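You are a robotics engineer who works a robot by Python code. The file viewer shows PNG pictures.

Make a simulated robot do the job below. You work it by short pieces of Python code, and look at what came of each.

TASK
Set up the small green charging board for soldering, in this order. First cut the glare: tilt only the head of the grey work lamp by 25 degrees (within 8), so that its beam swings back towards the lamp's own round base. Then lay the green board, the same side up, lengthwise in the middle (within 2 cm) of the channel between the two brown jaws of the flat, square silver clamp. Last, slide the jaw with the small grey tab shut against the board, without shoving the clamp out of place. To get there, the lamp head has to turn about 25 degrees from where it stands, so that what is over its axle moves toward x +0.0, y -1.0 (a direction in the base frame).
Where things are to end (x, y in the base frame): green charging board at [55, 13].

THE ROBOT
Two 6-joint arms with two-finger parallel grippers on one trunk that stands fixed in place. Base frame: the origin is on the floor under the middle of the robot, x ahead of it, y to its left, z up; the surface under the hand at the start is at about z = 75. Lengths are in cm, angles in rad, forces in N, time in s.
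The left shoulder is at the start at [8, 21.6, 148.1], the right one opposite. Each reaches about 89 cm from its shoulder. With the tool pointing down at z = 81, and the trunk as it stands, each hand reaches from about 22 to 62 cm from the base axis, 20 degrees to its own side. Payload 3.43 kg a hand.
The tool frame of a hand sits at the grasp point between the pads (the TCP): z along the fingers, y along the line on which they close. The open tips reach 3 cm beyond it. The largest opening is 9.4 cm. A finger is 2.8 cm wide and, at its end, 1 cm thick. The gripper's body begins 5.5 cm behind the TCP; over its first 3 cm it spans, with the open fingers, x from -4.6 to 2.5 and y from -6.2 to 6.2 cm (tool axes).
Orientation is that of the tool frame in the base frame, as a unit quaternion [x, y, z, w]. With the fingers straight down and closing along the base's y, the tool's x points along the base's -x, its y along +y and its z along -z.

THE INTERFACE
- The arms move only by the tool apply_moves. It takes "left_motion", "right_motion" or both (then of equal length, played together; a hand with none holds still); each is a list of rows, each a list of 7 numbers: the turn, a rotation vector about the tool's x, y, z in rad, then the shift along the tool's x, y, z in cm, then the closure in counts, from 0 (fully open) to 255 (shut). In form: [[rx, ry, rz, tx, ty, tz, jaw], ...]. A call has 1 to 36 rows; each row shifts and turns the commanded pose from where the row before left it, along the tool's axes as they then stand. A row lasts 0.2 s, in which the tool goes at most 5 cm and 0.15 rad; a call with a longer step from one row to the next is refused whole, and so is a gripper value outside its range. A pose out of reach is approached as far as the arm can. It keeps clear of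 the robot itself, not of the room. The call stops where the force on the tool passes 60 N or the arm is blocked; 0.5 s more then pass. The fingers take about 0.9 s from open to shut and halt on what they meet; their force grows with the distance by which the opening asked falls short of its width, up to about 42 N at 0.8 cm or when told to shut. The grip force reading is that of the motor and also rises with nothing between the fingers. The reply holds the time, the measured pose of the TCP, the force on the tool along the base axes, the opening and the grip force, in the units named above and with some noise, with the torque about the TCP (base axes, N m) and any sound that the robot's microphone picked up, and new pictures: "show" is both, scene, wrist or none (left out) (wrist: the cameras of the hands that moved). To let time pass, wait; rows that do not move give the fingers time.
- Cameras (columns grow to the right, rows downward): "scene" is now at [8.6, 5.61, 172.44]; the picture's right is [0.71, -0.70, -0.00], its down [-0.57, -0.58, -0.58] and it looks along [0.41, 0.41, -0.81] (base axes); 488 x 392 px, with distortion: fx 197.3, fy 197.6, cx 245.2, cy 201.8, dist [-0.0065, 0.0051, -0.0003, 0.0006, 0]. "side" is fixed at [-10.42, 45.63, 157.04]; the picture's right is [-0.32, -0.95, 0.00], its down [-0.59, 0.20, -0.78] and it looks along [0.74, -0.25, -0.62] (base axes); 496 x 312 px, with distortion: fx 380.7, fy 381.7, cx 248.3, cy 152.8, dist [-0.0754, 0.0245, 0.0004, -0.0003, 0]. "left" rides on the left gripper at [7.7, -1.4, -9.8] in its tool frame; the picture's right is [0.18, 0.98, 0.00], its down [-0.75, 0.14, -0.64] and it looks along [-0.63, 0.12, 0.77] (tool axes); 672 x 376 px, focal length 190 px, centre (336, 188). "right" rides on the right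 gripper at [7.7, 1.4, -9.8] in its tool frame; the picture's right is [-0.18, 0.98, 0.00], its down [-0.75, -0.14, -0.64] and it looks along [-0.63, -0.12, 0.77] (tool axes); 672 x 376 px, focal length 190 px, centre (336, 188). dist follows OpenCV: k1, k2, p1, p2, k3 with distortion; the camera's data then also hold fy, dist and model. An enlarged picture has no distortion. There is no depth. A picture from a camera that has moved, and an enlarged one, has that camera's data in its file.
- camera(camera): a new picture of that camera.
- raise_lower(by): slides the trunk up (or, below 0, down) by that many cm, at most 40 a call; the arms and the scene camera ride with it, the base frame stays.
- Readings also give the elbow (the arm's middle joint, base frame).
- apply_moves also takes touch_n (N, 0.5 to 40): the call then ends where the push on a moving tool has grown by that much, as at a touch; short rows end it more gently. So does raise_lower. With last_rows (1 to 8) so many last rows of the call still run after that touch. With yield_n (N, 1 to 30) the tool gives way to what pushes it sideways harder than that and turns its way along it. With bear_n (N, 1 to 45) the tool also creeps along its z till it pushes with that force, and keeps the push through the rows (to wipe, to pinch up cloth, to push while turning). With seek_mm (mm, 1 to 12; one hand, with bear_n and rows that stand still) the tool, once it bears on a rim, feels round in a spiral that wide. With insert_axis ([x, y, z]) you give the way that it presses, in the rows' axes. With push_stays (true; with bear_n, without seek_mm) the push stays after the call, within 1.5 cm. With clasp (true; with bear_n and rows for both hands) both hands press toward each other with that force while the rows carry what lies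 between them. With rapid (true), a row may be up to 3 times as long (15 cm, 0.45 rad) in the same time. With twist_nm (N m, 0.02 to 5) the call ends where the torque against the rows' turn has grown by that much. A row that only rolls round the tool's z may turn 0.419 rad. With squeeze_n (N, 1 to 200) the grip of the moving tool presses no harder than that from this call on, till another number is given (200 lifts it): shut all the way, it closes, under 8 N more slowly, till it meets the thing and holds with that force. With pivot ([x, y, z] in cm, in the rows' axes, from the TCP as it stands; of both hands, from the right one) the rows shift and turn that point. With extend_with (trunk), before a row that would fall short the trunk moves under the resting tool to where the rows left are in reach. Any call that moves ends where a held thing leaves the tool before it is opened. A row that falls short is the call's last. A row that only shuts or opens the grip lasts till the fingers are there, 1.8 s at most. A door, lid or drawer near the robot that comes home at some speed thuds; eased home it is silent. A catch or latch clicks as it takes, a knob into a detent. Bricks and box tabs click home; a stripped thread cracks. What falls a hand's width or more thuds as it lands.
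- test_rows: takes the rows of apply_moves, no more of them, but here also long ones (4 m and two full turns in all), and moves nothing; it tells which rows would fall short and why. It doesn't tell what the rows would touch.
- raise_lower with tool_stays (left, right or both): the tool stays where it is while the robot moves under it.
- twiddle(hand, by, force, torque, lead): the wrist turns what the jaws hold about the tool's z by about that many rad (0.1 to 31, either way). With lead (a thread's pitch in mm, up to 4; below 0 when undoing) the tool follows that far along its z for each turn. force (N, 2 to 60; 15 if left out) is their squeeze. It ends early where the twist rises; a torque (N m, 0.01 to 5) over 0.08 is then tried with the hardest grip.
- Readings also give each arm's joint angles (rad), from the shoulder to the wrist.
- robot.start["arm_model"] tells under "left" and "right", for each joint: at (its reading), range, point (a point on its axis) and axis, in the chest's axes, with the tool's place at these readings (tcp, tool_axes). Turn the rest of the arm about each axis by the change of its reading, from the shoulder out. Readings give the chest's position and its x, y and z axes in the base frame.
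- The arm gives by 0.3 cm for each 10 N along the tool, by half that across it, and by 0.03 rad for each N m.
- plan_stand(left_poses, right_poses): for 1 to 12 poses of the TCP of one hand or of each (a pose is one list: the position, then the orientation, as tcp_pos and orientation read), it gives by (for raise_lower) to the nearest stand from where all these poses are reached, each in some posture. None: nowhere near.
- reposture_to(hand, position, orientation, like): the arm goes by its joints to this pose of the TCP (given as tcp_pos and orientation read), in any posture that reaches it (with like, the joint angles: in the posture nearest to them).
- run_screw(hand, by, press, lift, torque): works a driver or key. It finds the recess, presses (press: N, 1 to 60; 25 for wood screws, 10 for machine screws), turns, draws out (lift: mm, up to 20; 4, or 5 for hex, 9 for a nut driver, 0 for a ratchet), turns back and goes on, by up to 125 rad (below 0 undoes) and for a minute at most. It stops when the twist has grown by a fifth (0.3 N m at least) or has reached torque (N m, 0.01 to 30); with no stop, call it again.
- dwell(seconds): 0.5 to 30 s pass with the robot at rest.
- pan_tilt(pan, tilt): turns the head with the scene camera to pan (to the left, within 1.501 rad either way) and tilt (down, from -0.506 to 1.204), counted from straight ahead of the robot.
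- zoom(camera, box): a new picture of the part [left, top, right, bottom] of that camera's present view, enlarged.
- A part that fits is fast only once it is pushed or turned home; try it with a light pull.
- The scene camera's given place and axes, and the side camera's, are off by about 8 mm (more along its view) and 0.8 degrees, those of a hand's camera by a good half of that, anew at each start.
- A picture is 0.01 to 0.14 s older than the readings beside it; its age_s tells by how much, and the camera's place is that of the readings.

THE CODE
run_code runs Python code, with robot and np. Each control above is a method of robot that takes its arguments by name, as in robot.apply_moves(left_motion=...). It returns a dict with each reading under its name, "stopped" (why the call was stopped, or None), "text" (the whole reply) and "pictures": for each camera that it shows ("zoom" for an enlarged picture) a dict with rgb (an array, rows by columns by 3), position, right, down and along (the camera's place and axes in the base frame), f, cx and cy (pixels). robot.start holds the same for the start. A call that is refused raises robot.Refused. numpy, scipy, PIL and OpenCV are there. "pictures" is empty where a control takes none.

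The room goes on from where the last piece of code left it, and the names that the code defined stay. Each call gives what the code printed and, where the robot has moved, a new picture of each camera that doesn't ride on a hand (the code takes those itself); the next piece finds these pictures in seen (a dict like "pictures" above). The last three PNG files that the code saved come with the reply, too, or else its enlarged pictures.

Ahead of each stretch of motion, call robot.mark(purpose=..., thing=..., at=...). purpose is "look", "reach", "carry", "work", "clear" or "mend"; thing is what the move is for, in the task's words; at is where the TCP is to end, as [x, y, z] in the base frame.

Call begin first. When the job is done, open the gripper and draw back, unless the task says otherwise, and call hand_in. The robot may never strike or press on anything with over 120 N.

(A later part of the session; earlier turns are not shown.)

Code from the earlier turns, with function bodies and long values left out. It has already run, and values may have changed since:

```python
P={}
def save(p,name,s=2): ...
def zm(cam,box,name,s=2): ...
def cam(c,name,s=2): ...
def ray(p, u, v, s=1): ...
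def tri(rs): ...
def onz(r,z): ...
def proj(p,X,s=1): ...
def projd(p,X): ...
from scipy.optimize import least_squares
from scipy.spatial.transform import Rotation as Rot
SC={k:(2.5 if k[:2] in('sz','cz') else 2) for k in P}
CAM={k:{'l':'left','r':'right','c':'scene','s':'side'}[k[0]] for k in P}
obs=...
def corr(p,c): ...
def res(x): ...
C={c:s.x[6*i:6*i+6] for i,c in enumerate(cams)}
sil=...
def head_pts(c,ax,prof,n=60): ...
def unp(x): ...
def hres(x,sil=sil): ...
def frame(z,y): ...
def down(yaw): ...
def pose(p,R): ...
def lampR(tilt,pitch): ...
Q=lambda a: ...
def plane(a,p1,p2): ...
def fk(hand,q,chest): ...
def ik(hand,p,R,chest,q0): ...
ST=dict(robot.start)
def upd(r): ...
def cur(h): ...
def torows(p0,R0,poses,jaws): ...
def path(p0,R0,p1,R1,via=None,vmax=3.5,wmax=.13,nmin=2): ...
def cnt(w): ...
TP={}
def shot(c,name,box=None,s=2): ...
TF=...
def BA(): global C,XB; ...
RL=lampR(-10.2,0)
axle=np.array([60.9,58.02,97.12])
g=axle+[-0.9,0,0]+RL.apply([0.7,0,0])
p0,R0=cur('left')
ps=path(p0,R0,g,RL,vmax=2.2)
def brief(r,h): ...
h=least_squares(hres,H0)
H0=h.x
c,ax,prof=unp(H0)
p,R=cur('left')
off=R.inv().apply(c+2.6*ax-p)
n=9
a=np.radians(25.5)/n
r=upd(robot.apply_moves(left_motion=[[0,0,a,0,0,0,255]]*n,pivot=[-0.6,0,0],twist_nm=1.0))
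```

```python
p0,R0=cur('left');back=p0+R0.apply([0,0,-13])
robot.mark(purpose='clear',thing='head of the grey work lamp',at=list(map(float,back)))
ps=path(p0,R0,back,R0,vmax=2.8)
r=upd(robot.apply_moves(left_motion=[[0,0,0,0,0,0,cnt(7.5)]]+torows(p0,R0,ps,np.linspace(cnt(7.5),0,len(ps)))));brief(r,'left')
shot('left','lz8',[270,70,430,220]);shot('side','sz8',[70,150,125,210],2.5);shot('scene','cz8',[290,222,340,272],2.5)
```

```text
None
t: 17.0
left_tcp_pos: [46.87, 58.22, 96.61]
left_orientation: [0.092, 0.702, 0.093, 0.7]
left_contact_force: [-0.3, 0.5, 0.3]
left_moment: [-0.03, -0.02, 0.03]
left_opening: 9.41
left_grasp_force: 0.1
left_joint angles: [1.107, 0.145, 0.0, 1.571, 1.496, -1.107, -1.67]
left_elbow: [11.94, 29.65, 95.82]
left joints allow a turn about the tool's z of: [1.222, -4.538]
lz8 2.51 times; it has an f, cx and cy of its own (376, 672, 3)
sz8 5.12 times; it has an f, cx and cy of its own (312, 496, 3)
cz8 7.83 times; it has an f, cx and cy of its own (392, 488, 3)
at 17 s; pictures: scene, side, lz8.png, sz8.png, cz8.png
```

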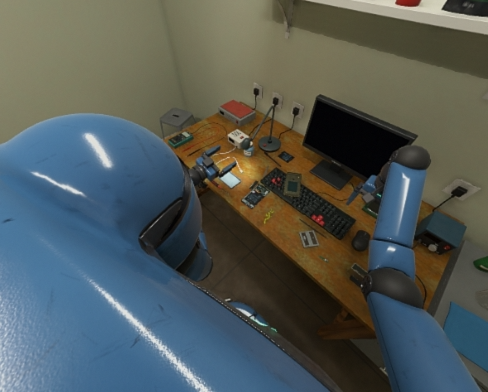

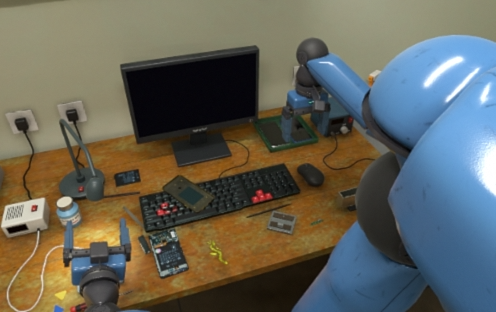

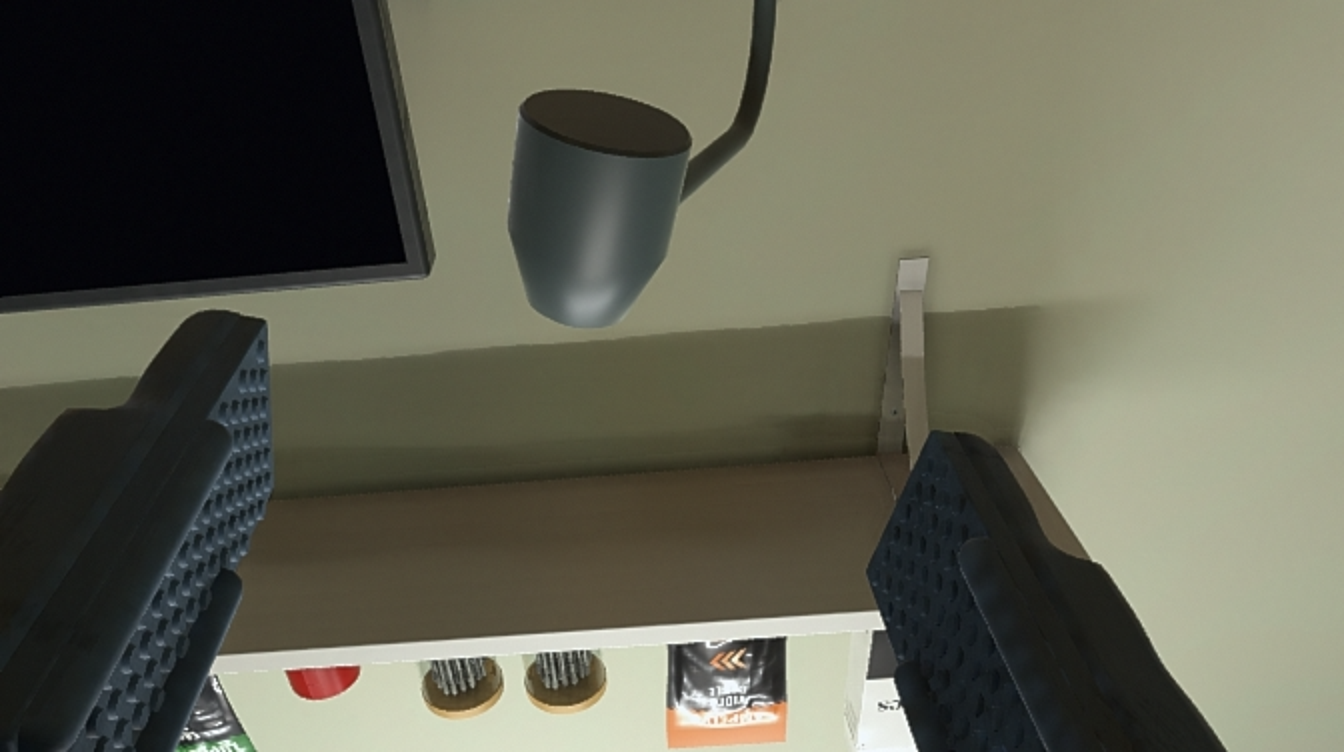

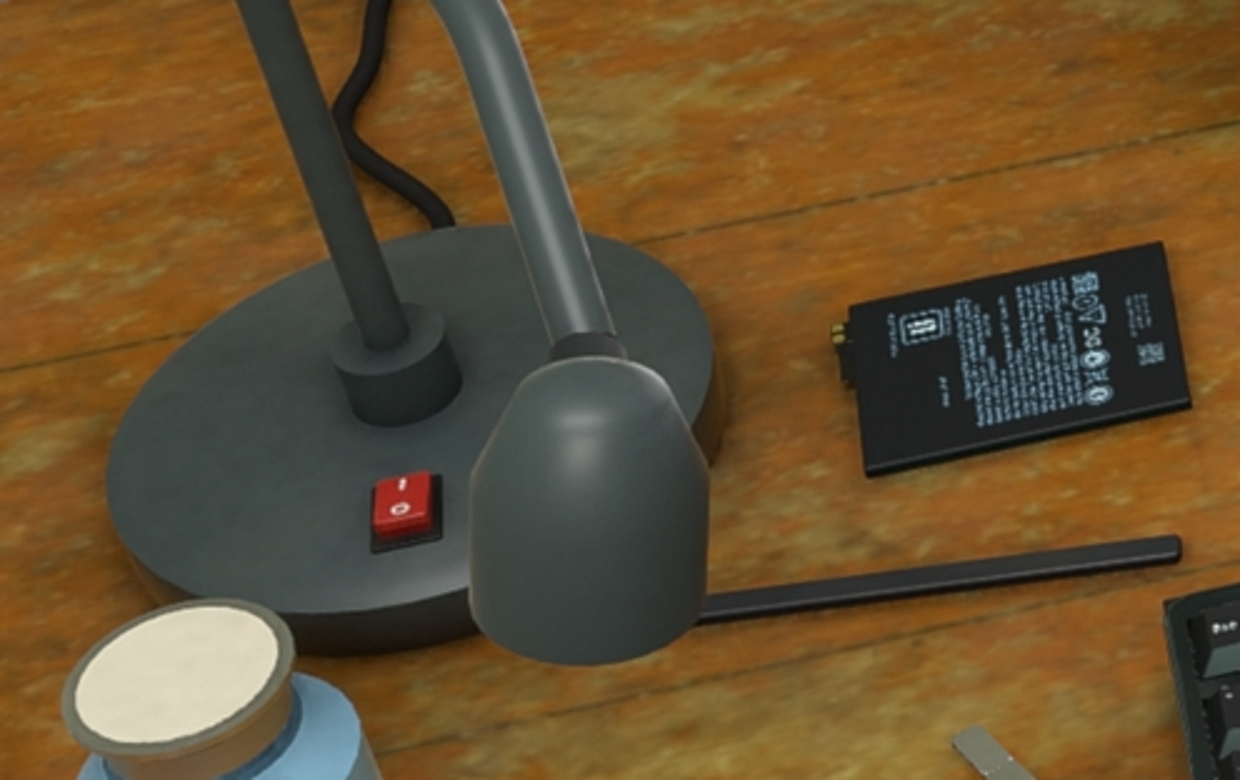

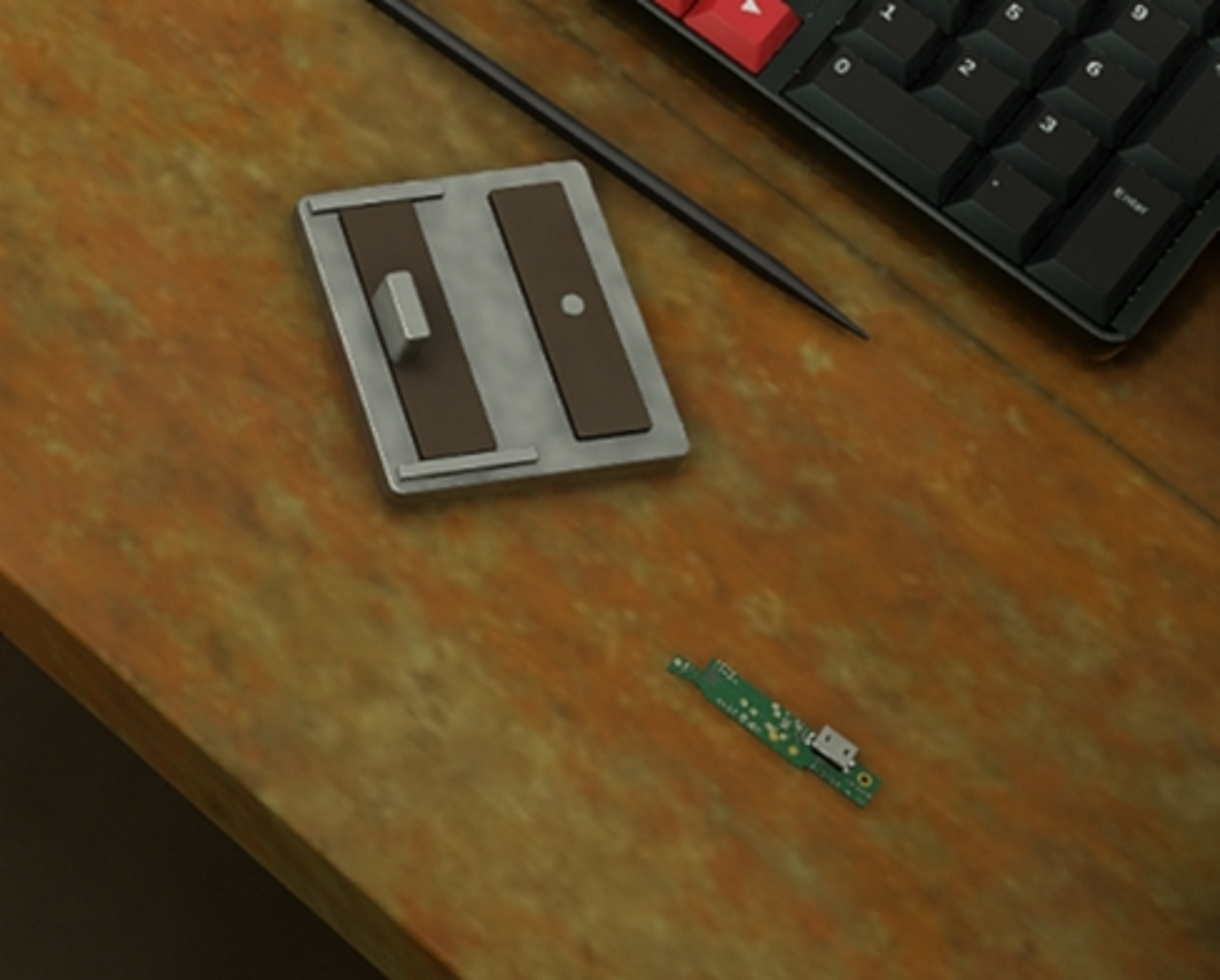

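```python
sil2={'lz8':[(520,106),(535,93),(570,89),(620,95),(665,112),(687,130),(692,146),(680,200),(666,258),(645,288),(622,319),(600,327),(570,325),(545,316),(531,303),(519,265),(508,228),(513,165)],
'sz8':[(590,356),(630,361),(660,378),(685,425),(709,475),(709,540),(707,605),(690,630),(645,655),(585,664),(525,657),(485,635),(470,605),(470,540),(471,478),(497,427),(525,379),(555,361)]}
h=least_squares(lambda x:hres(np.r_[x,H0[5:]],sil2),H0[:5]+[0,1,0,.43,0]);print(h.x,np.degrees(h.x[3]-H0[3]),np.sqrt(np.mean(h.fun**2)))
obs['screw']+=[('cz8',572,304)];obs['hole']+=[('cz8',864,779)];obs['spud']+=[('cz8',869,337)]
obs['j1']+=[('cz8',561,181)];obs['j2']+=[('cz8',651,427)];obs['j3']+=[('cz8',579,435)];obs['j4']+=[('cz8',490,191)];obs['m1']+=[('cz8',413,201)]
obs['m2']=[('cz2',609,510),('sz2',558,489),('cz8',497,447)]
obs['h2']=[('cz2',747,682),('sz2',882,476),('cz8',677,663)]
s=BA()
for k in('screw','hole','h2','j1','j2','j3','j4','m1','m2'):print(k,XB[k])
def Z(a,u,v,z):return onz(ray(Q(a),u,v,SC[a]),z)
for uv in[(666,669),(676,654),(702,671),(715,658),(882,780),(864,807),(807,769),(797,768),(711,705),(697,685)]:print(uv,Z('cz8',*uv,75.1))
print('usb',[Z('cz8',*uv,75.4) for uv in[(826,726),(859,748),(845,766),(812,744)]])
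shot('scene','cz9',[318,252,333,266],2.5);shot('side','sz9',[306,213,328,229],2.5);shot('side','sz10',[263,207,301,237],2.5)
```

```text
[60.632 58.648 94.501  0.241  0.135] 24.72222605520289 1.689468282376603
{'scene': array([ 0.186, -0.042,  1.135, -0.005, -0.001, -0.007]), 'side': array([ 0.443, -0.046, -0.231,  0.002,  0.004,  0.   ]), 'left': array([-0.115, -0.253,  0.507,  0.001,  0.008,  0.008]), 'right': array([-0.064,  0.014,  0.731, -0.002, -0.007,  0.003])} 17.086728840196542 217 [1.35  2.875]
screw [56.008 11.485 76.043]
hole [51.928  1.158 75.073]
h2 [51.271  5.272 75.058]
j1 [58.396 13.426 75.982]
j2 [54.876  8.627 75.94 ]
j3 [53.553  9.61  75.962]
j4 [57.052 14.396 75.959]
m1 [55.565 15.456 76.005]
m2 [52.034 10.707 76.003]
(666, 669) [50.96  5.36 75.1 ]
(676, 654) [51.39  5.4  75.1 ]
(702, 671) [51.47  4.8  75.1 ]
(715, 658) [51.9   4.77 75.1 ]
(882, 780) [52.16  0.89 75.1 ]
(864, 807) [51.4   0.84 75.1 ]
(807, 769) [51.24  2.1  75.1 ]
(797, 768) [51.11  2.26 75.1 ]
(711, 705) [50.98  4.26 75.1 ]
(697, 685) [51.13  4.71 75.1 ]
usb [array([52.15,  2.34, 75.4 ]), array([52.24,  1.6 , 75.4 ]), array([51.7,  1.6, 75.4]), array([51.61,  2.33, 75.4 ])]
cz9 15.50 times; it has an f, cx and cy of its own (392, 488, 3)
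sz9 15.05 times; it has an f, cx and cy of its own (312, 496, 3)
sz10 10.30 times; it has an f, cx and cy of its own (312, 496, 3)
at 17 s; pictures: cz9.png, sz9.png, sz10.png
```

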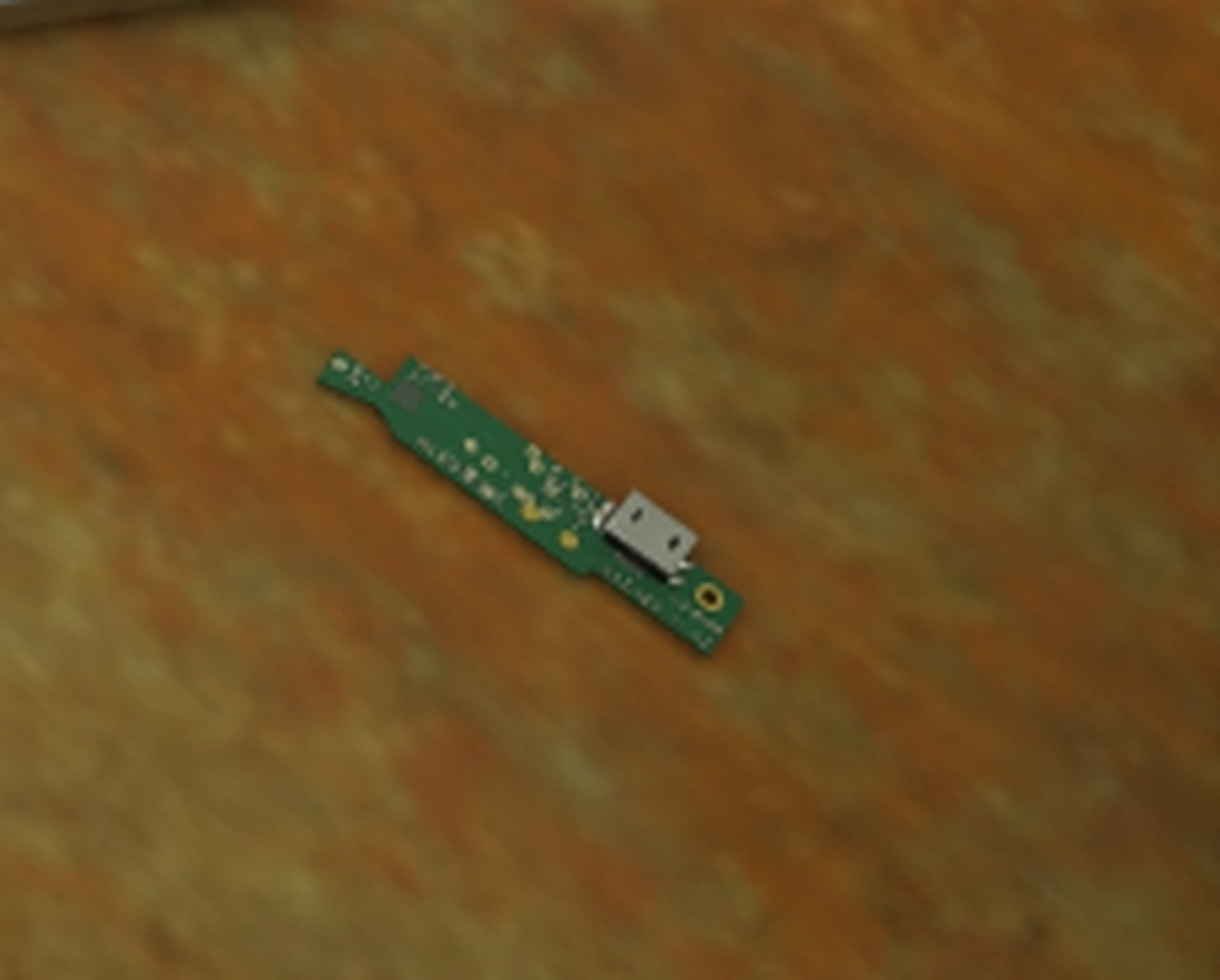

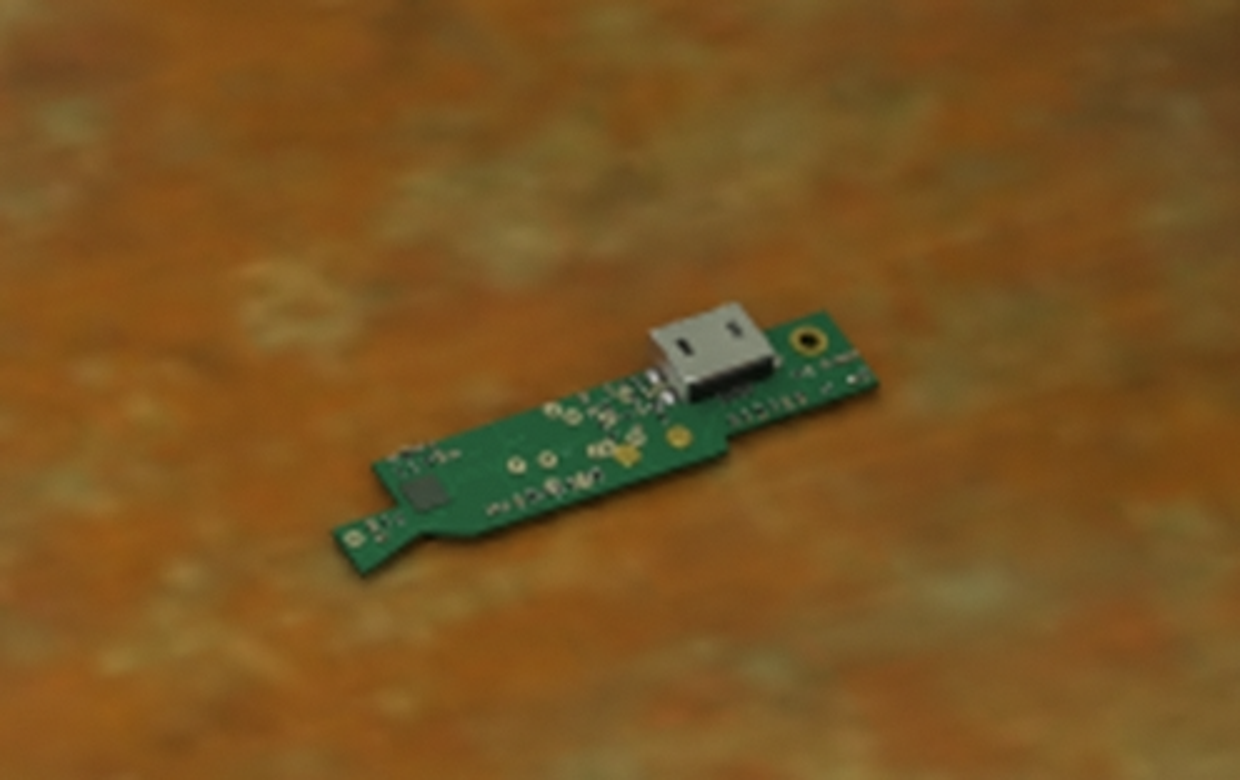

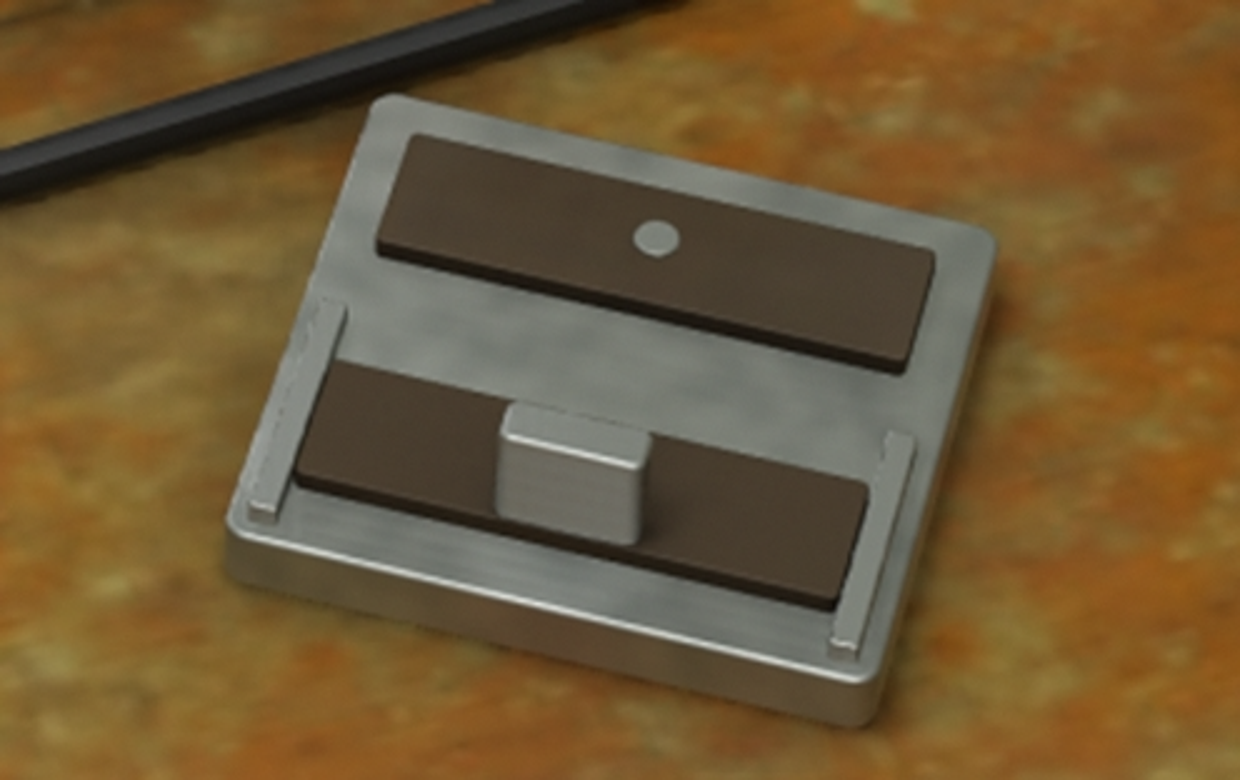

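```python
shot('right','rz3',[225,105,455,215])
gp=np.array([51.47,3.95,78.0]);RB=down(93.7)
robot.mark(purpose='reach',thing='green charging board',at=list(map(float,gp)))
p0,R0=cur('right')
ps=path(p0,R0,gp+[0,0,3.5],RB,via=[[55,3.9,90]],vmax=3)
rows=torows(p0,R0,ps,np.linspace(0,cnt(2.4),len(ps)))
t=robot.test_rows(right_motion=rows);print(len(rows),t['text'])
q=np.array(ST['right_joint angles'])
for p,R in ps:
    q,e=ik('right',p,R,np.array(ST['chest position']),q);print(p,q,round(e,2))
```

```text
rz3 2.92 times; it has an f, cx and cy of its own (376, 672, 3)
16 every row is in reach
[63.01   3.696 99.562] [-0.43   0.869  0.     1.122  0.    -1.992  0.369] 0.0
[62.225  3.716 98.599] [-0.435  0.836  0.     1.156  0.    -1.992  0.298] 0.0
[61.323  3.738 97.468] [-0.442  0.799  0.     1.191  0.    -1.991  0.213] 0.0
[60.341  3.762 96.203] [-0.45   0.759  0.     1.226  0.    -1.986  0.118] 0.0
[59.315  3.787 94.836] [-0.458  0.718  0.     1.259  0.    -1.977  0.013] 0.0
[58.277  3.812 93.402] [-0.466  0.678  0.     1.287  0.    -1.965 -0.099] 0.0
[57.256  3.835 91.932] [-0.475  0.638  0.     1.31   0.    -1.949 -0.215] 0.0
[56.278  3.857 90.455] [-0.484  0.601  0.     1.328  0.    -1.93  -0.334] 0.0
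[55.361  3.877 89.   ] [-0.492  0.567  0.     1.341  0.    -1.909 -0.453] 0.0
[54.521  3.895 87.594] [-0.5    0.537  0.     1.348  0.    -1.886 -0.57 ] 0.0
[53.771  3.91  86.263] [-0.507  0.51   0.     1.351  0.    -1.861 -0.683] 0.0
[53.115  3.923 85.028] [-0.513  0.487  0.     1.35   0.    -1.837 -0.79 ] 0.0
[52.558  3.933 83.914] [-0.519  0.468  0.     1.346  0.    -1.814 -0.888] 0.0
[52.099  3.94  82.941] [-0.523  0.452  0.     1.34   0.    -1.793 -0.975] 0.0
[51.737  3.946 82.129] [-0.527  0.441  0.     1.333  0.    -1.775 -1.048] 0.0
[51.47  3.95 81.5 ] [-0.53   0.432  0.     1.327  0.    -1.76  -1.106] 0.0
at 17 s; pictures: scene, side, rz3.png
```

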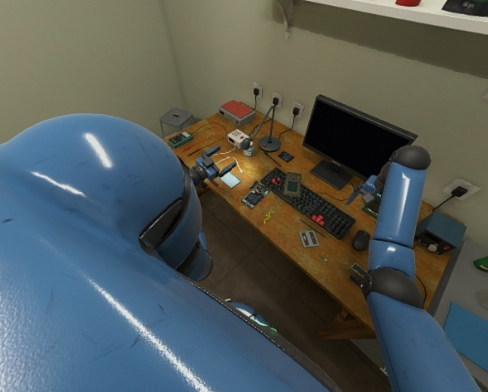

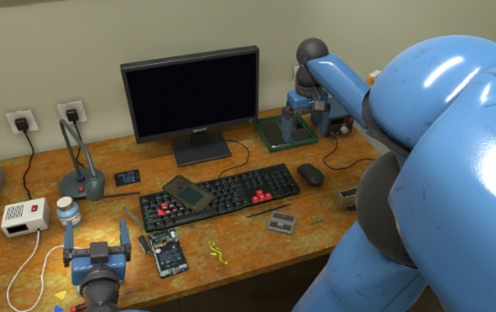

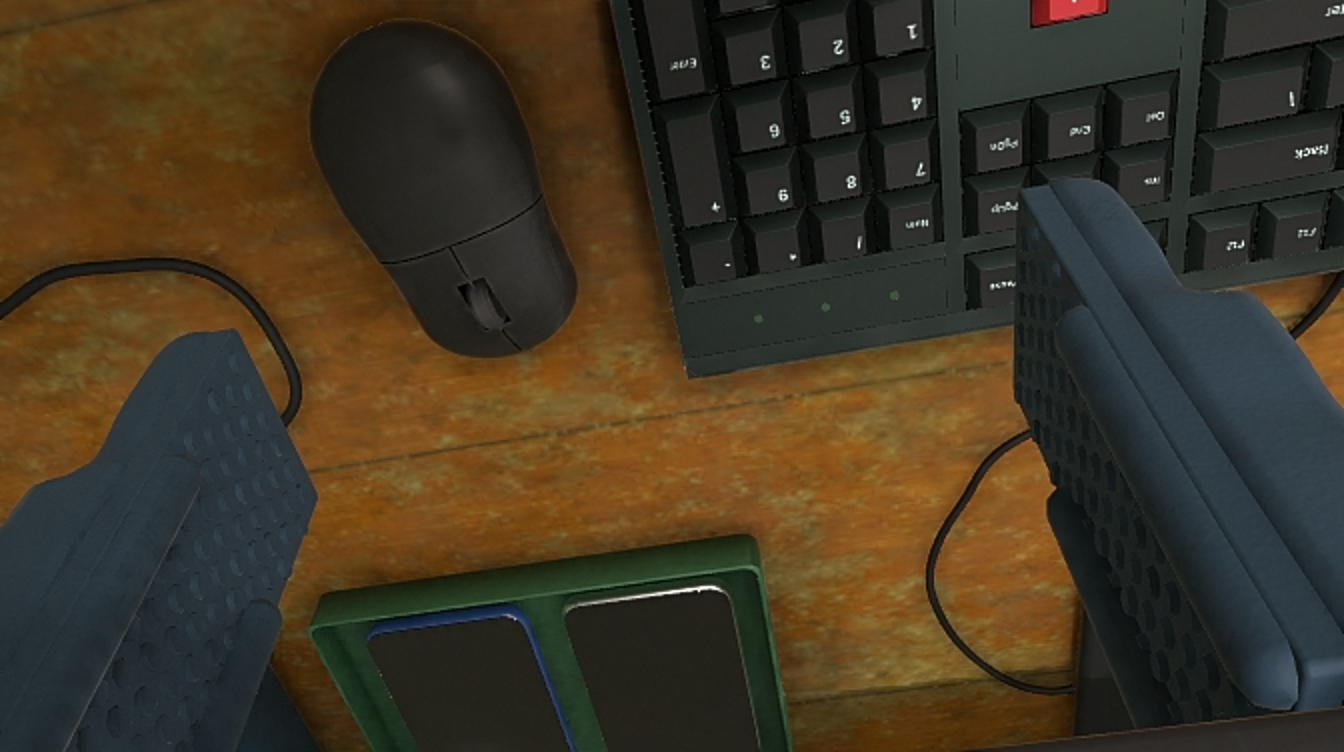

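```python
TF+=[('rz3',235,329,TP['rz3'],1,-4.7),('rz3',318,494,TP['rz3'],-1,-4.7),('rz3',1020,189,TP['rz3'],1,4.7),('rz3',1014,398,TP['rz3'],-1,4.7)]
r=upd(robot.apply_moves(right_motion=rows));brief(r,'right')
shot('right','rz4',[270,70,420,200]);shot('side','sz11',[285,180,345,235],2.5);shot('scene','cz11',[295,222,355,277],2.5)
```

```text
None
t: 20.7
right_tcp_pos: [51.48, 4.0, 81.56]
right_orientation: [0.73, -0.683, 0.0, 0.002]
right_contact_force: [-0.2, -0.8, 0.3]
right_moment: [-0.01, -0.03, 0.0]
right_opening: 2.41
right_grasp_force: 0.1
right_joint angles: [-0.531, 0.435, 0.0, 1.325, 0.0, -1.759, -1.105]
right_elbow: [24.02, -12.27, 99.54]
right joints allow a turn about the tool's z of: [4.014, -1.745]
rz4 2.89 times; it has an f, cx and cy of its own (376, 672, 3)
sz11 5.61 times; it has an f, cx and cy of its own (312, 496, 3)
cz11 7.12 times; it has an f, cx and cy of its own (392, 488, 3)
at 21 s; pictures: scene, side, rz4.png, sz11.png, cz11.png
```

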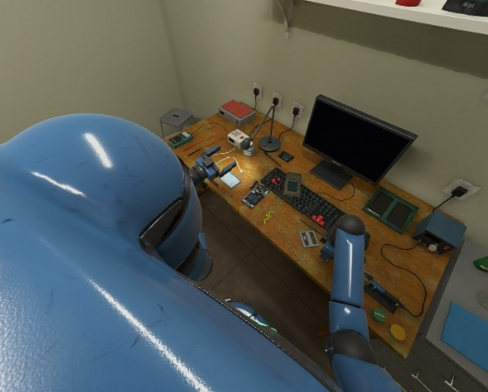

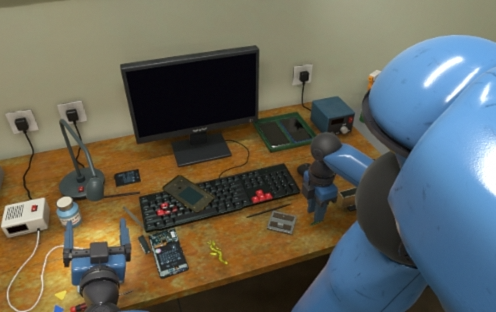

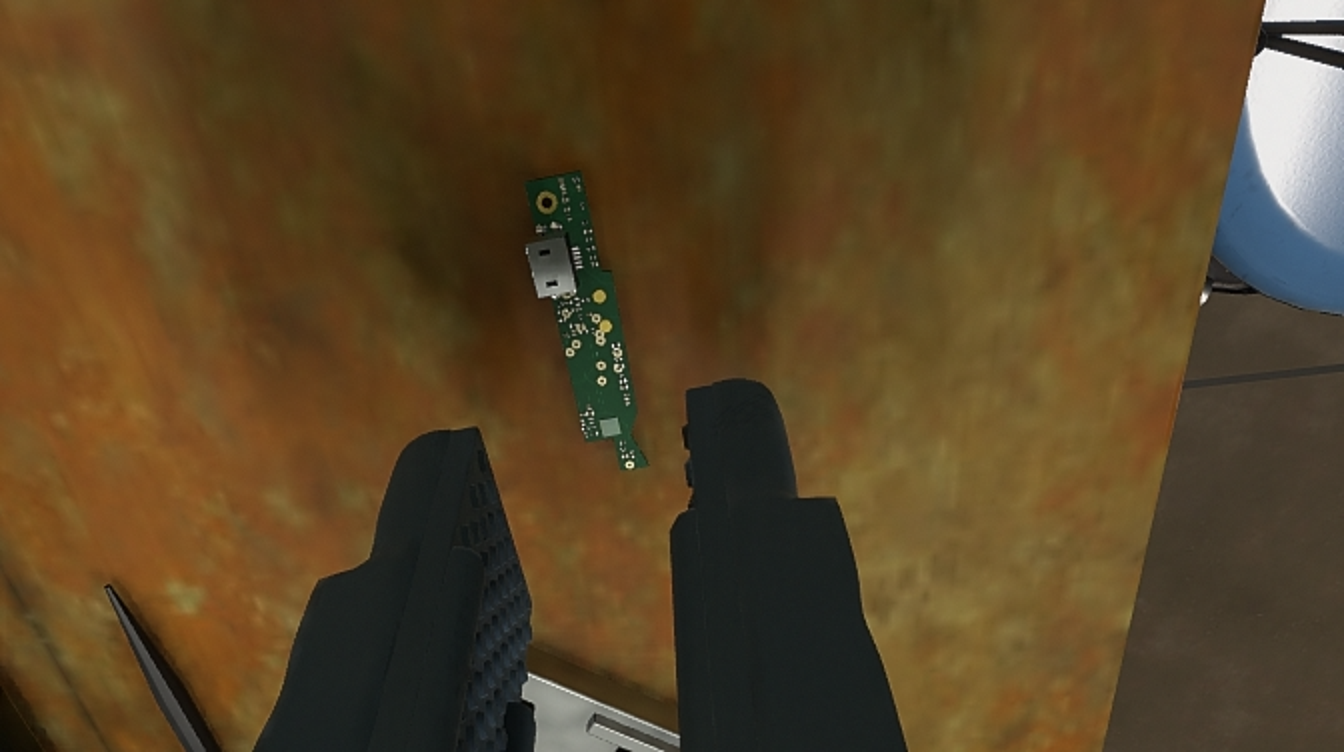

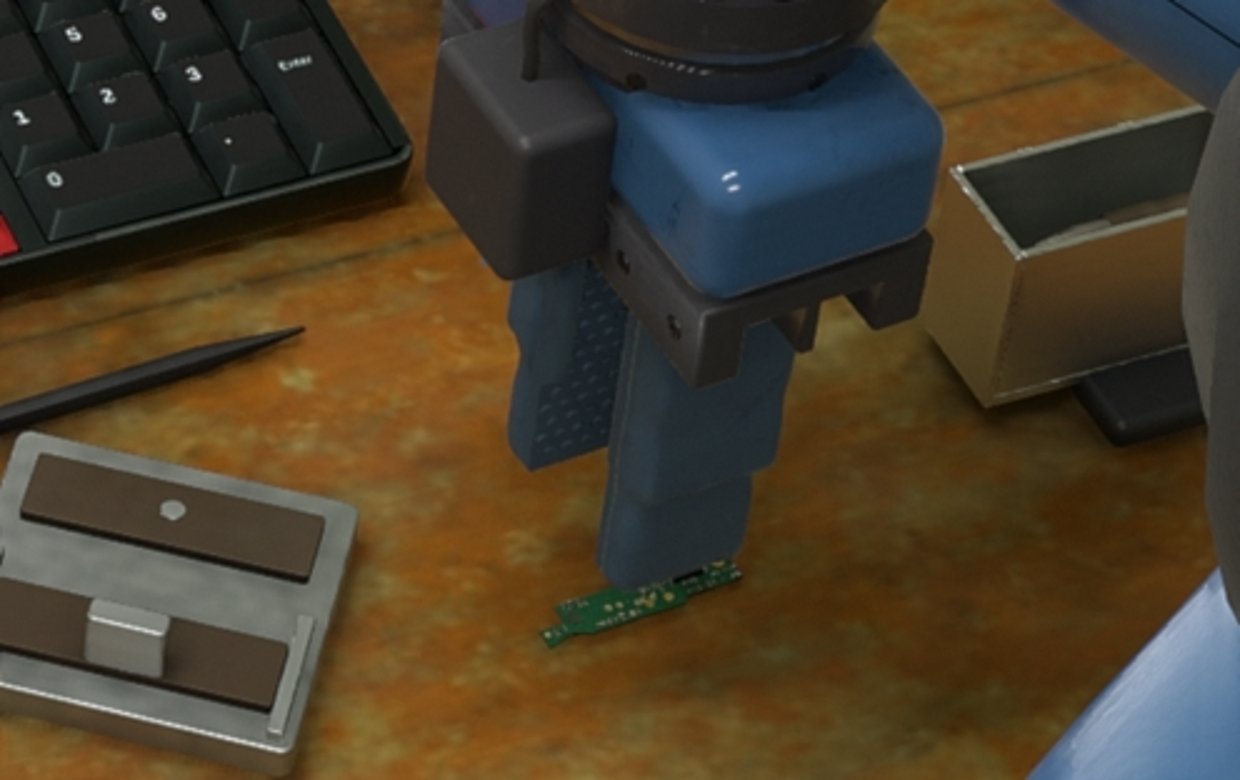

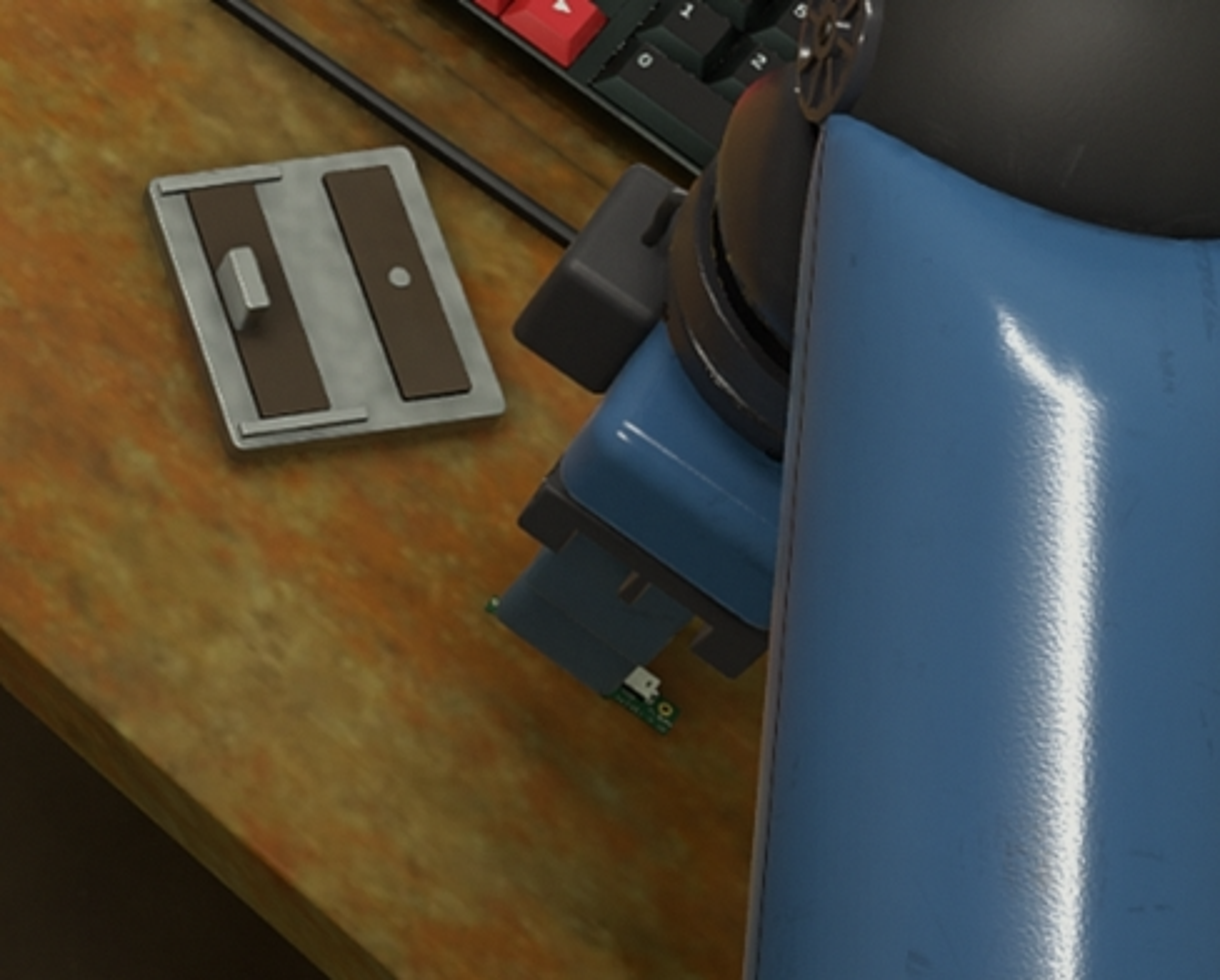

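```python
TF+=[('rz4',477,427,TP['rz4'],1,-1.205),('rz4',686,390,TP['rz4'],1,1.205),('rz4',532,603,TP['rz4'],-1,-1.205),('sz11',531,469,TP['rz4'],-1,-1.205)]
obs['hole']+=[('rz4',547,202)];obs['h2']+=[('rz4',630,465)];obs['spud']+=[('rz4',107,586)]
s=BA()
for k in('screw','hole','h2','j1','j2','j3','j4','m1','m2'):print(k,XB[k])
print(s.fun[-27-2*len(TF):-27])
p,R=cur('right')
for uv in[(525,181),(580,170),(611,271),(637,410),(585,442),(555,300),(620,471),(649,465)]:
    X=Z('rz4',*uv,XB['hole'][2]);print(uv,X,R.inv().apply(X-p))
for uv in[(525,243),(538,298)]:
    X=Z('rz4',*uv,XB['hole'][2]+.27);print('usb',X,R.inv().apply(X-p))
```

```text
{'scene': array([ 0.292,  0.007,  1.395, -0.004, -0.002, -0.009]), 'side': array([ 0.513, -0.01 , -0.008,  0.003,  0.002, -0.001]), 'left': array([-0.116, -0.273,  0.538, -0.001,  0.008,  0.007]), 'right': array([ 0.264, -0.038,  0.785, -0.005, -0.008, -0.001])} 40.89715978323386 239 [1.344 2.876]
screw [56.172 11.605 76.024]
hole [52.127  1.295 75.081]
h2 [51.481  5.411 75.057]
j1 [58.552 13.547 75.965]
j2 [55.047  8.75  75.919]
j3 [53.725  9.728 75.941]
j4 [57.209 14.512 75.94 ]
m1 [55.723 15.566 75.985]
m2 [52.2   10.816 75.988]
[ 0.084 -0.084 -0.307 -0.683 -0.648 -0.571 -0.067  0.158  0.163 -0.822 -0.647 -1.269 -1.816 -0.534 -1.712  1.024 -1.831  0.176 -1.263 -2.289  6.492
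 -0.155  3.656  0.555  5.451  0.659  1.715  0.333]
(525, 181) [52.39  1.   75.08] [ 3.036 -0.728  6.486]
(580, 170) [51.64  0.95 75.08] [3.036 0.024 6.488]
(611, 271) [51.4   2.33 75.08] [1.643 0.172 6.485]
(637, 410) [51.28  4.48 75.08] [-0.51   0.149  6.479]
(585, 442) [52.15  4.92 75.08] [-0.891 -0.749  6.475]
(555, 300) [52.25  2.64 75.08] [ 1.39  -0.697  6.482]
(620, 471) [51.67  5.5  75.08] [-1.502 -0.308  6.475]
(649, 465) [51.19  5.45 75.08] [-1.484  0.174  6.477]
usb [52.5   1.71 75.35] [ 2.336 -0.884  6.214]
usb [52.45  2.48 75.35] [ 1.564 -0.885  6.212]
at 21 s; pictures: none, as the robot has not moved
```

```python
for a in TP:
    p,R=TP[a];print(a,R.inv().apply(P[a]['position']-p),R.inv().apply(P[a]['right']),R.inv().apply(P[a]['along']))
for i in range(4):
    p_=robot.camera(camera='right');print(p_['pictures']['right']['position'],p_['pictures']['right']['along'],p_['text'][:100])
Rc=np.array([[-0.1837,0.983,0],[-0.7535,-0.141,-0.642],[-0.6313,-0.118,0.7665]])
def toolcam(a,c=None):
    q=dict(P[a]);q['position']=np.array([7.7,1.4,-9.8]);q['right'],q['down'],q['along']=Rc
    return corr(q,C['right'] if c is None else c)
for t in TF:
    if t[0][0]=='r':print(t[0],t[4],t[5],onz(ray(toolcam(t[0]),t[1],t[2],2),2.88))
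```

```text
l1 [ 7.75  -1.4   -9.956] [0.183 0.983 0.   ] [-0.629  0.117  0.769]
r1 [ 7.55  1.6  -9.76] [-0.184  0.983 -0.   ] [-0.63  -0.118  0.767]
l2 [ 7.533 -1.343 -9.673] [ 0.183  0.983 -0.002] [-0.632  0.119  0.766]
lz4 [ 7.533 -1.343 -9.673] [ 0.183  0.983 -0.002] [-0.632  0.119  0.766]
lz5 [ 7.617 -1.52  -9.683] [ 0.185  0.983 -0.003] [-0.63   0.121  0.767]
lz6 [ 7.697 -1.445 -9.609] [0.183 0.983 0.001] [-0.631  0.117  0.767]
lz7 [ 7.644 -1.513 -9.882] [ 0.185  0.983 -0.001] [-0.632  0.119  0.766]
lz8 [ 7.696 -1.438 -9.679] [ 0.184  0.983 -0.003] [-0.631  0.121  0.767]
rz3 [ 7.54  1.54 -9.8 ] [-0.184  0.983  0.   ] [-0.63  -0.118  0.767]
rz4 [ 7.627  1.336 -9.735] [-0.184  0.983  0.003] [-0.632 -0.12   0.765]
[50.68 -3.67 91.32] [ 0.076  0.637 -0.767] taken
[50.68 -3.67 91.32] [ 0.076  0.637 -0.767] taken
[50.68 -3.67 91.32] [ 0.076  0.637 -0.767] taken
[50.68 -3.67 91.32] [ 0.076  0.637 -0.767] taken
rz3 1 -4.7 [ 1.44 -4.79  2.88]
rz3 -1 -4.7 [-1.17 -4.76  2.88]
rz3 1 4.7 [1.47 4.63 2.88]
rz3 -1 4.7 [-1.34  4.61  2.88]
rz4 1 -1.205 [ 1.45 -1.36  2.88]
rz4 1 1.205 [1.45 1.17 2.88]
rz4 -1 -1.205 [-1.21 -1.34  2.88]
at 21 s; pictures: none, as the robot has not moved
```

```python
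def toolpose(p,hand='right'):
    M=np.stack([p['right'],p['down'],p['along']],1)
    Rm=Rc if hand=='right' else np.array([[0.1837,0.983,0],[-0.7535,0.141,-0.642],[-0.6313,0.118,0.7665]])
    R=Rot.from_matrix(M@Rm)
    return p['position']-R.apply([7.66,1.43 if hand=='right' else -1.43,-9.77]),R
def now(hand='right'):return toolpose(robot.camera(camera=hand)['pictures'][hand],hand)
src={'lz4':'lz4','cz5':'lz4','rz3':'rz3','rz4':'rz4','sz11':'rz4'}
TF=[(a,u,v,toolpose(P[src[a]],CAM[src[a]]),sx,y+np.sign(y)*.04) for a,u,v,_,sx,y in TF]
s=BA()
for k in('screw','hole','h2','j1','j2','j3','j4','m1','m2'):print(k,XB[k])
print(s.fun[-27-2*len(TF):-27])
p,R=now();print(p,R.as_matrix())
for uv in[(525,181),(580,170),(611,271),(637,410),(585,442),(555,300),(620,471),(649,465)]:
    X=Z('rz4',*uv,XB['hole'][2]);print(uv,X,R.inv().apply(X-p))
for uv in[(525,243),(538,298)]:
    X=Z('rz4',*uv,XB['hole'][2]+.27);print('usb',X,R.inv().apply(X-p))
```

```text
{'scene': array([ 0.238, -0.152,  1.217, -0.004, -0.002, -0.008]), 'side': array([ 0.45 , -0.084, -0.211,  0.003,  0.002, -0.001]), 'left': array([-0.044, -0.137,  0.505, -0.   ,  0.008,  0.008]), 'right': array([ 0.345,  0.089,  0.659, -0.004, -0.009, -0.001])} 23.19842026609227 239 [1.355 2.832]
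screw [56.142 11.66  76.139]
hole [52.082  1.331 75.17 ]
h2 [51.422  5.452 75.179]
j1 [58.525 13.604 76.079]
j2 [55.015  8.802 76.034]
j3 [53.692  9.782 76.058]
j4 [57.18  14.57  76.055]
m1 [55.692 15.626 76.102]
m2 [52.161 10.871 76.112]
[ 0.3   -0.032 -0.423 -0.488 -0.671 -0.5   -0.158 -0.126  0.126 -0.998 -0.213 -1.376 -0.107 -0.295 -0.223  1.151 -0.216  0.544  0.165 -2.052  0.986
 -0.334 -0.669  0.09   0.488  0.405  0.682 -0.307]
[51.602  4.055 81.54 ] [[ 0.066 -0.998  0.   ]
 [-0.998 -0.066 -0.001]
 [ 0.001 -0.    -1.   ]]
(525, 181) [52.33  1.03 75.17] [ 3.058 -0.526  6.374]
(580, 170) [51.58  0.98 75.17] [3.059 0.226 6.374]
(611, 271) [51.34  2.37 75.17] [1.656 0.374 6.372]
(637, 410) [51.21  4.53 75.17] [-0.508  0.36   6.369]
(585, 442) [52.09  4.97 75.17] [-0.889 -0.547  6.369]
(555, 300) [52.19  2.68 75.17] [ 1.403 -0.495  6.372]
(620, 471) [51.6   5.55 75.17] [-1.5   -0.096  6.368]
(649, 465) [51.13  5.5  75.17] [-1.481  0.376  6.368]
usb [52.44  1.75 75.44] [ 2.348 -0.683  6.103]
usb [52.4   2.52 75.44] [ 1.577 -0.694  6.102]
at 21 s; pictures: none, as the robot has not moved
```

```python
j=cnt(2.4)
rows=[[0,0,0,0,-.016,.5,j]]*5+[[0,0,0,0,0,.35,j],[0,0,0,0,0,.2,j]]+[[0,0,0,0,0,.08,j]]*11
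r=upd(robot.apply_moves(right_motion=rows,touch_n=2.5));brief(r,'right');print(now()[0])
shot('right','rz5',[295,110,385,190]);shot('side','sz12',[298,200,338,230],2.5)
```

```text
stopped in row 15 (right hand): the force on the tool changed by as much as was asked; the commanded pose now lies on the row's line, as far along as the tool got
t: 24.3
right_tcp_pos: [51.67, 3.99, 77.98]
right_orientation: [0.729, -0.684, 0.0, 0.0]
right_contact_force: [-0.8, -1.3, 1.3]
right_moment: [0.02, -0.02, -0.01]
right_opening: 2.41
right_grasp_force: 0.0
right_joint angles: [-0.531, 0.435, 0.0, 1.213, 0.0, -1.649, -1.103]
right_elbow: [24.1, -12.02, 99.9]
right joints allow a turn about the tool's z of: [4.014, -1.745]
stopped in row 15 (right hand): the force on the tool changed by as much as was asked; the commanded pose now lies on the row's line, as far along as the tool got
[51.598  4.131 78.028]
rz5 4.70 times; it has an f, cx and cy of its own (376, 672, 3)
sz12 10.24 times; it has an f, cx and cy of its own (312, 496, 3)
at 24 s; pictures: scene, side, rz5.png, sz12.png
```

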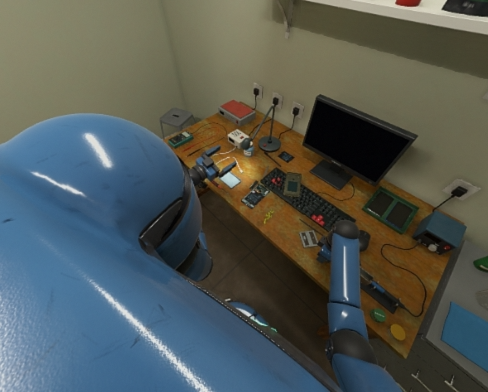

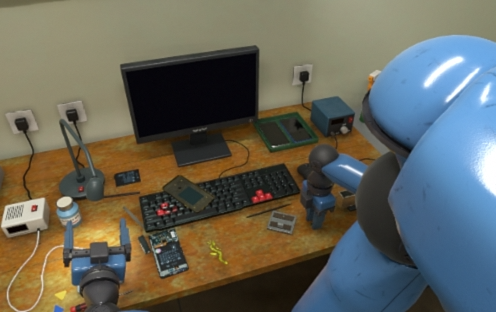

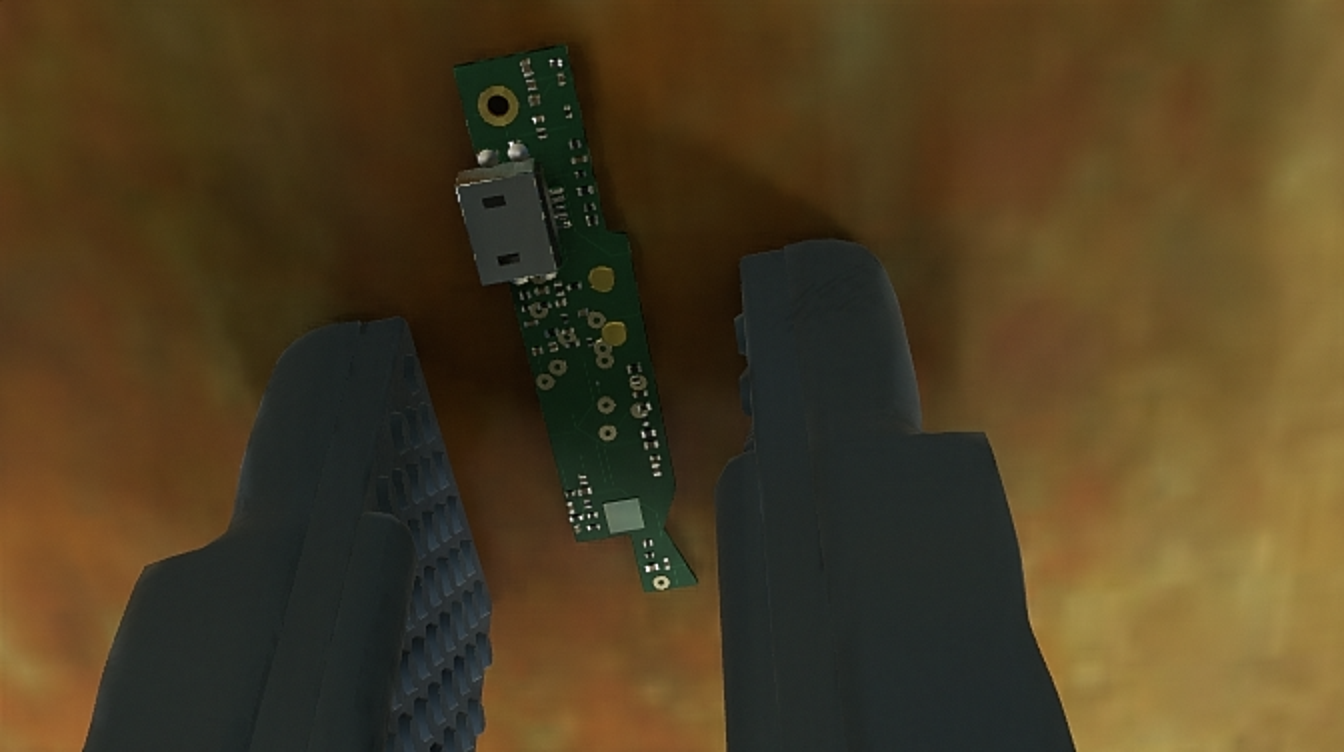

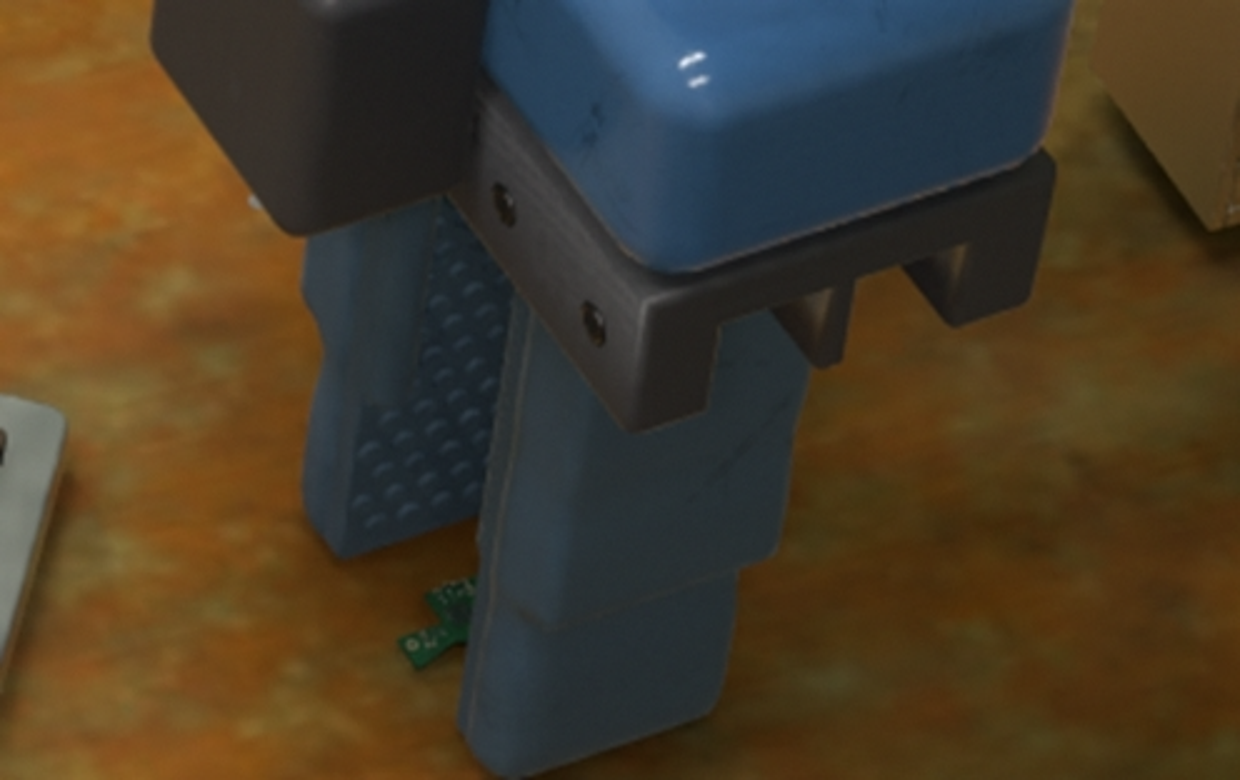

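```python
r=upd(robot.apply_moves(right_motion=[[0,0,0,0,0,0.03,255],[0,0,0,0,0,0,255],[0,0,0,0,0,0,255],[0,0,0,0,0,0,255]],squeeze_n=8));brief(r,'right');print(now()[0])
shot('right','rz6',[295,110,385,190])
```

```text
None
t: 26.6
right_tcp_pos: [51.66, 3.95, 77.98]
right_orientation: [0.729, -0.684, 0.0, 0.0]
right_contact_force: [0.1, -0.2, 0.2]
right_mean force: [-0.12, -0.17, 0.85]
right_moment: [-0.01, -0.02, 0.03]
right_opening: 0.77
right_grasp_force: 29.4
right_joint angles: [-0.531, 0.433, 0.0, 1.215, 0.0, -1.649, -1.103]
right_elbow: [24.29, -12.33, 99.84]
right joints allow a turn about the tool's z of: [4.014, -1.745]
[51.594  4.097 78.024]
rz6 4.70 times; it has an f, cx and cy of its own (376, 672, 3)
at 27 s; pictures: scene, side, rz6.png
```

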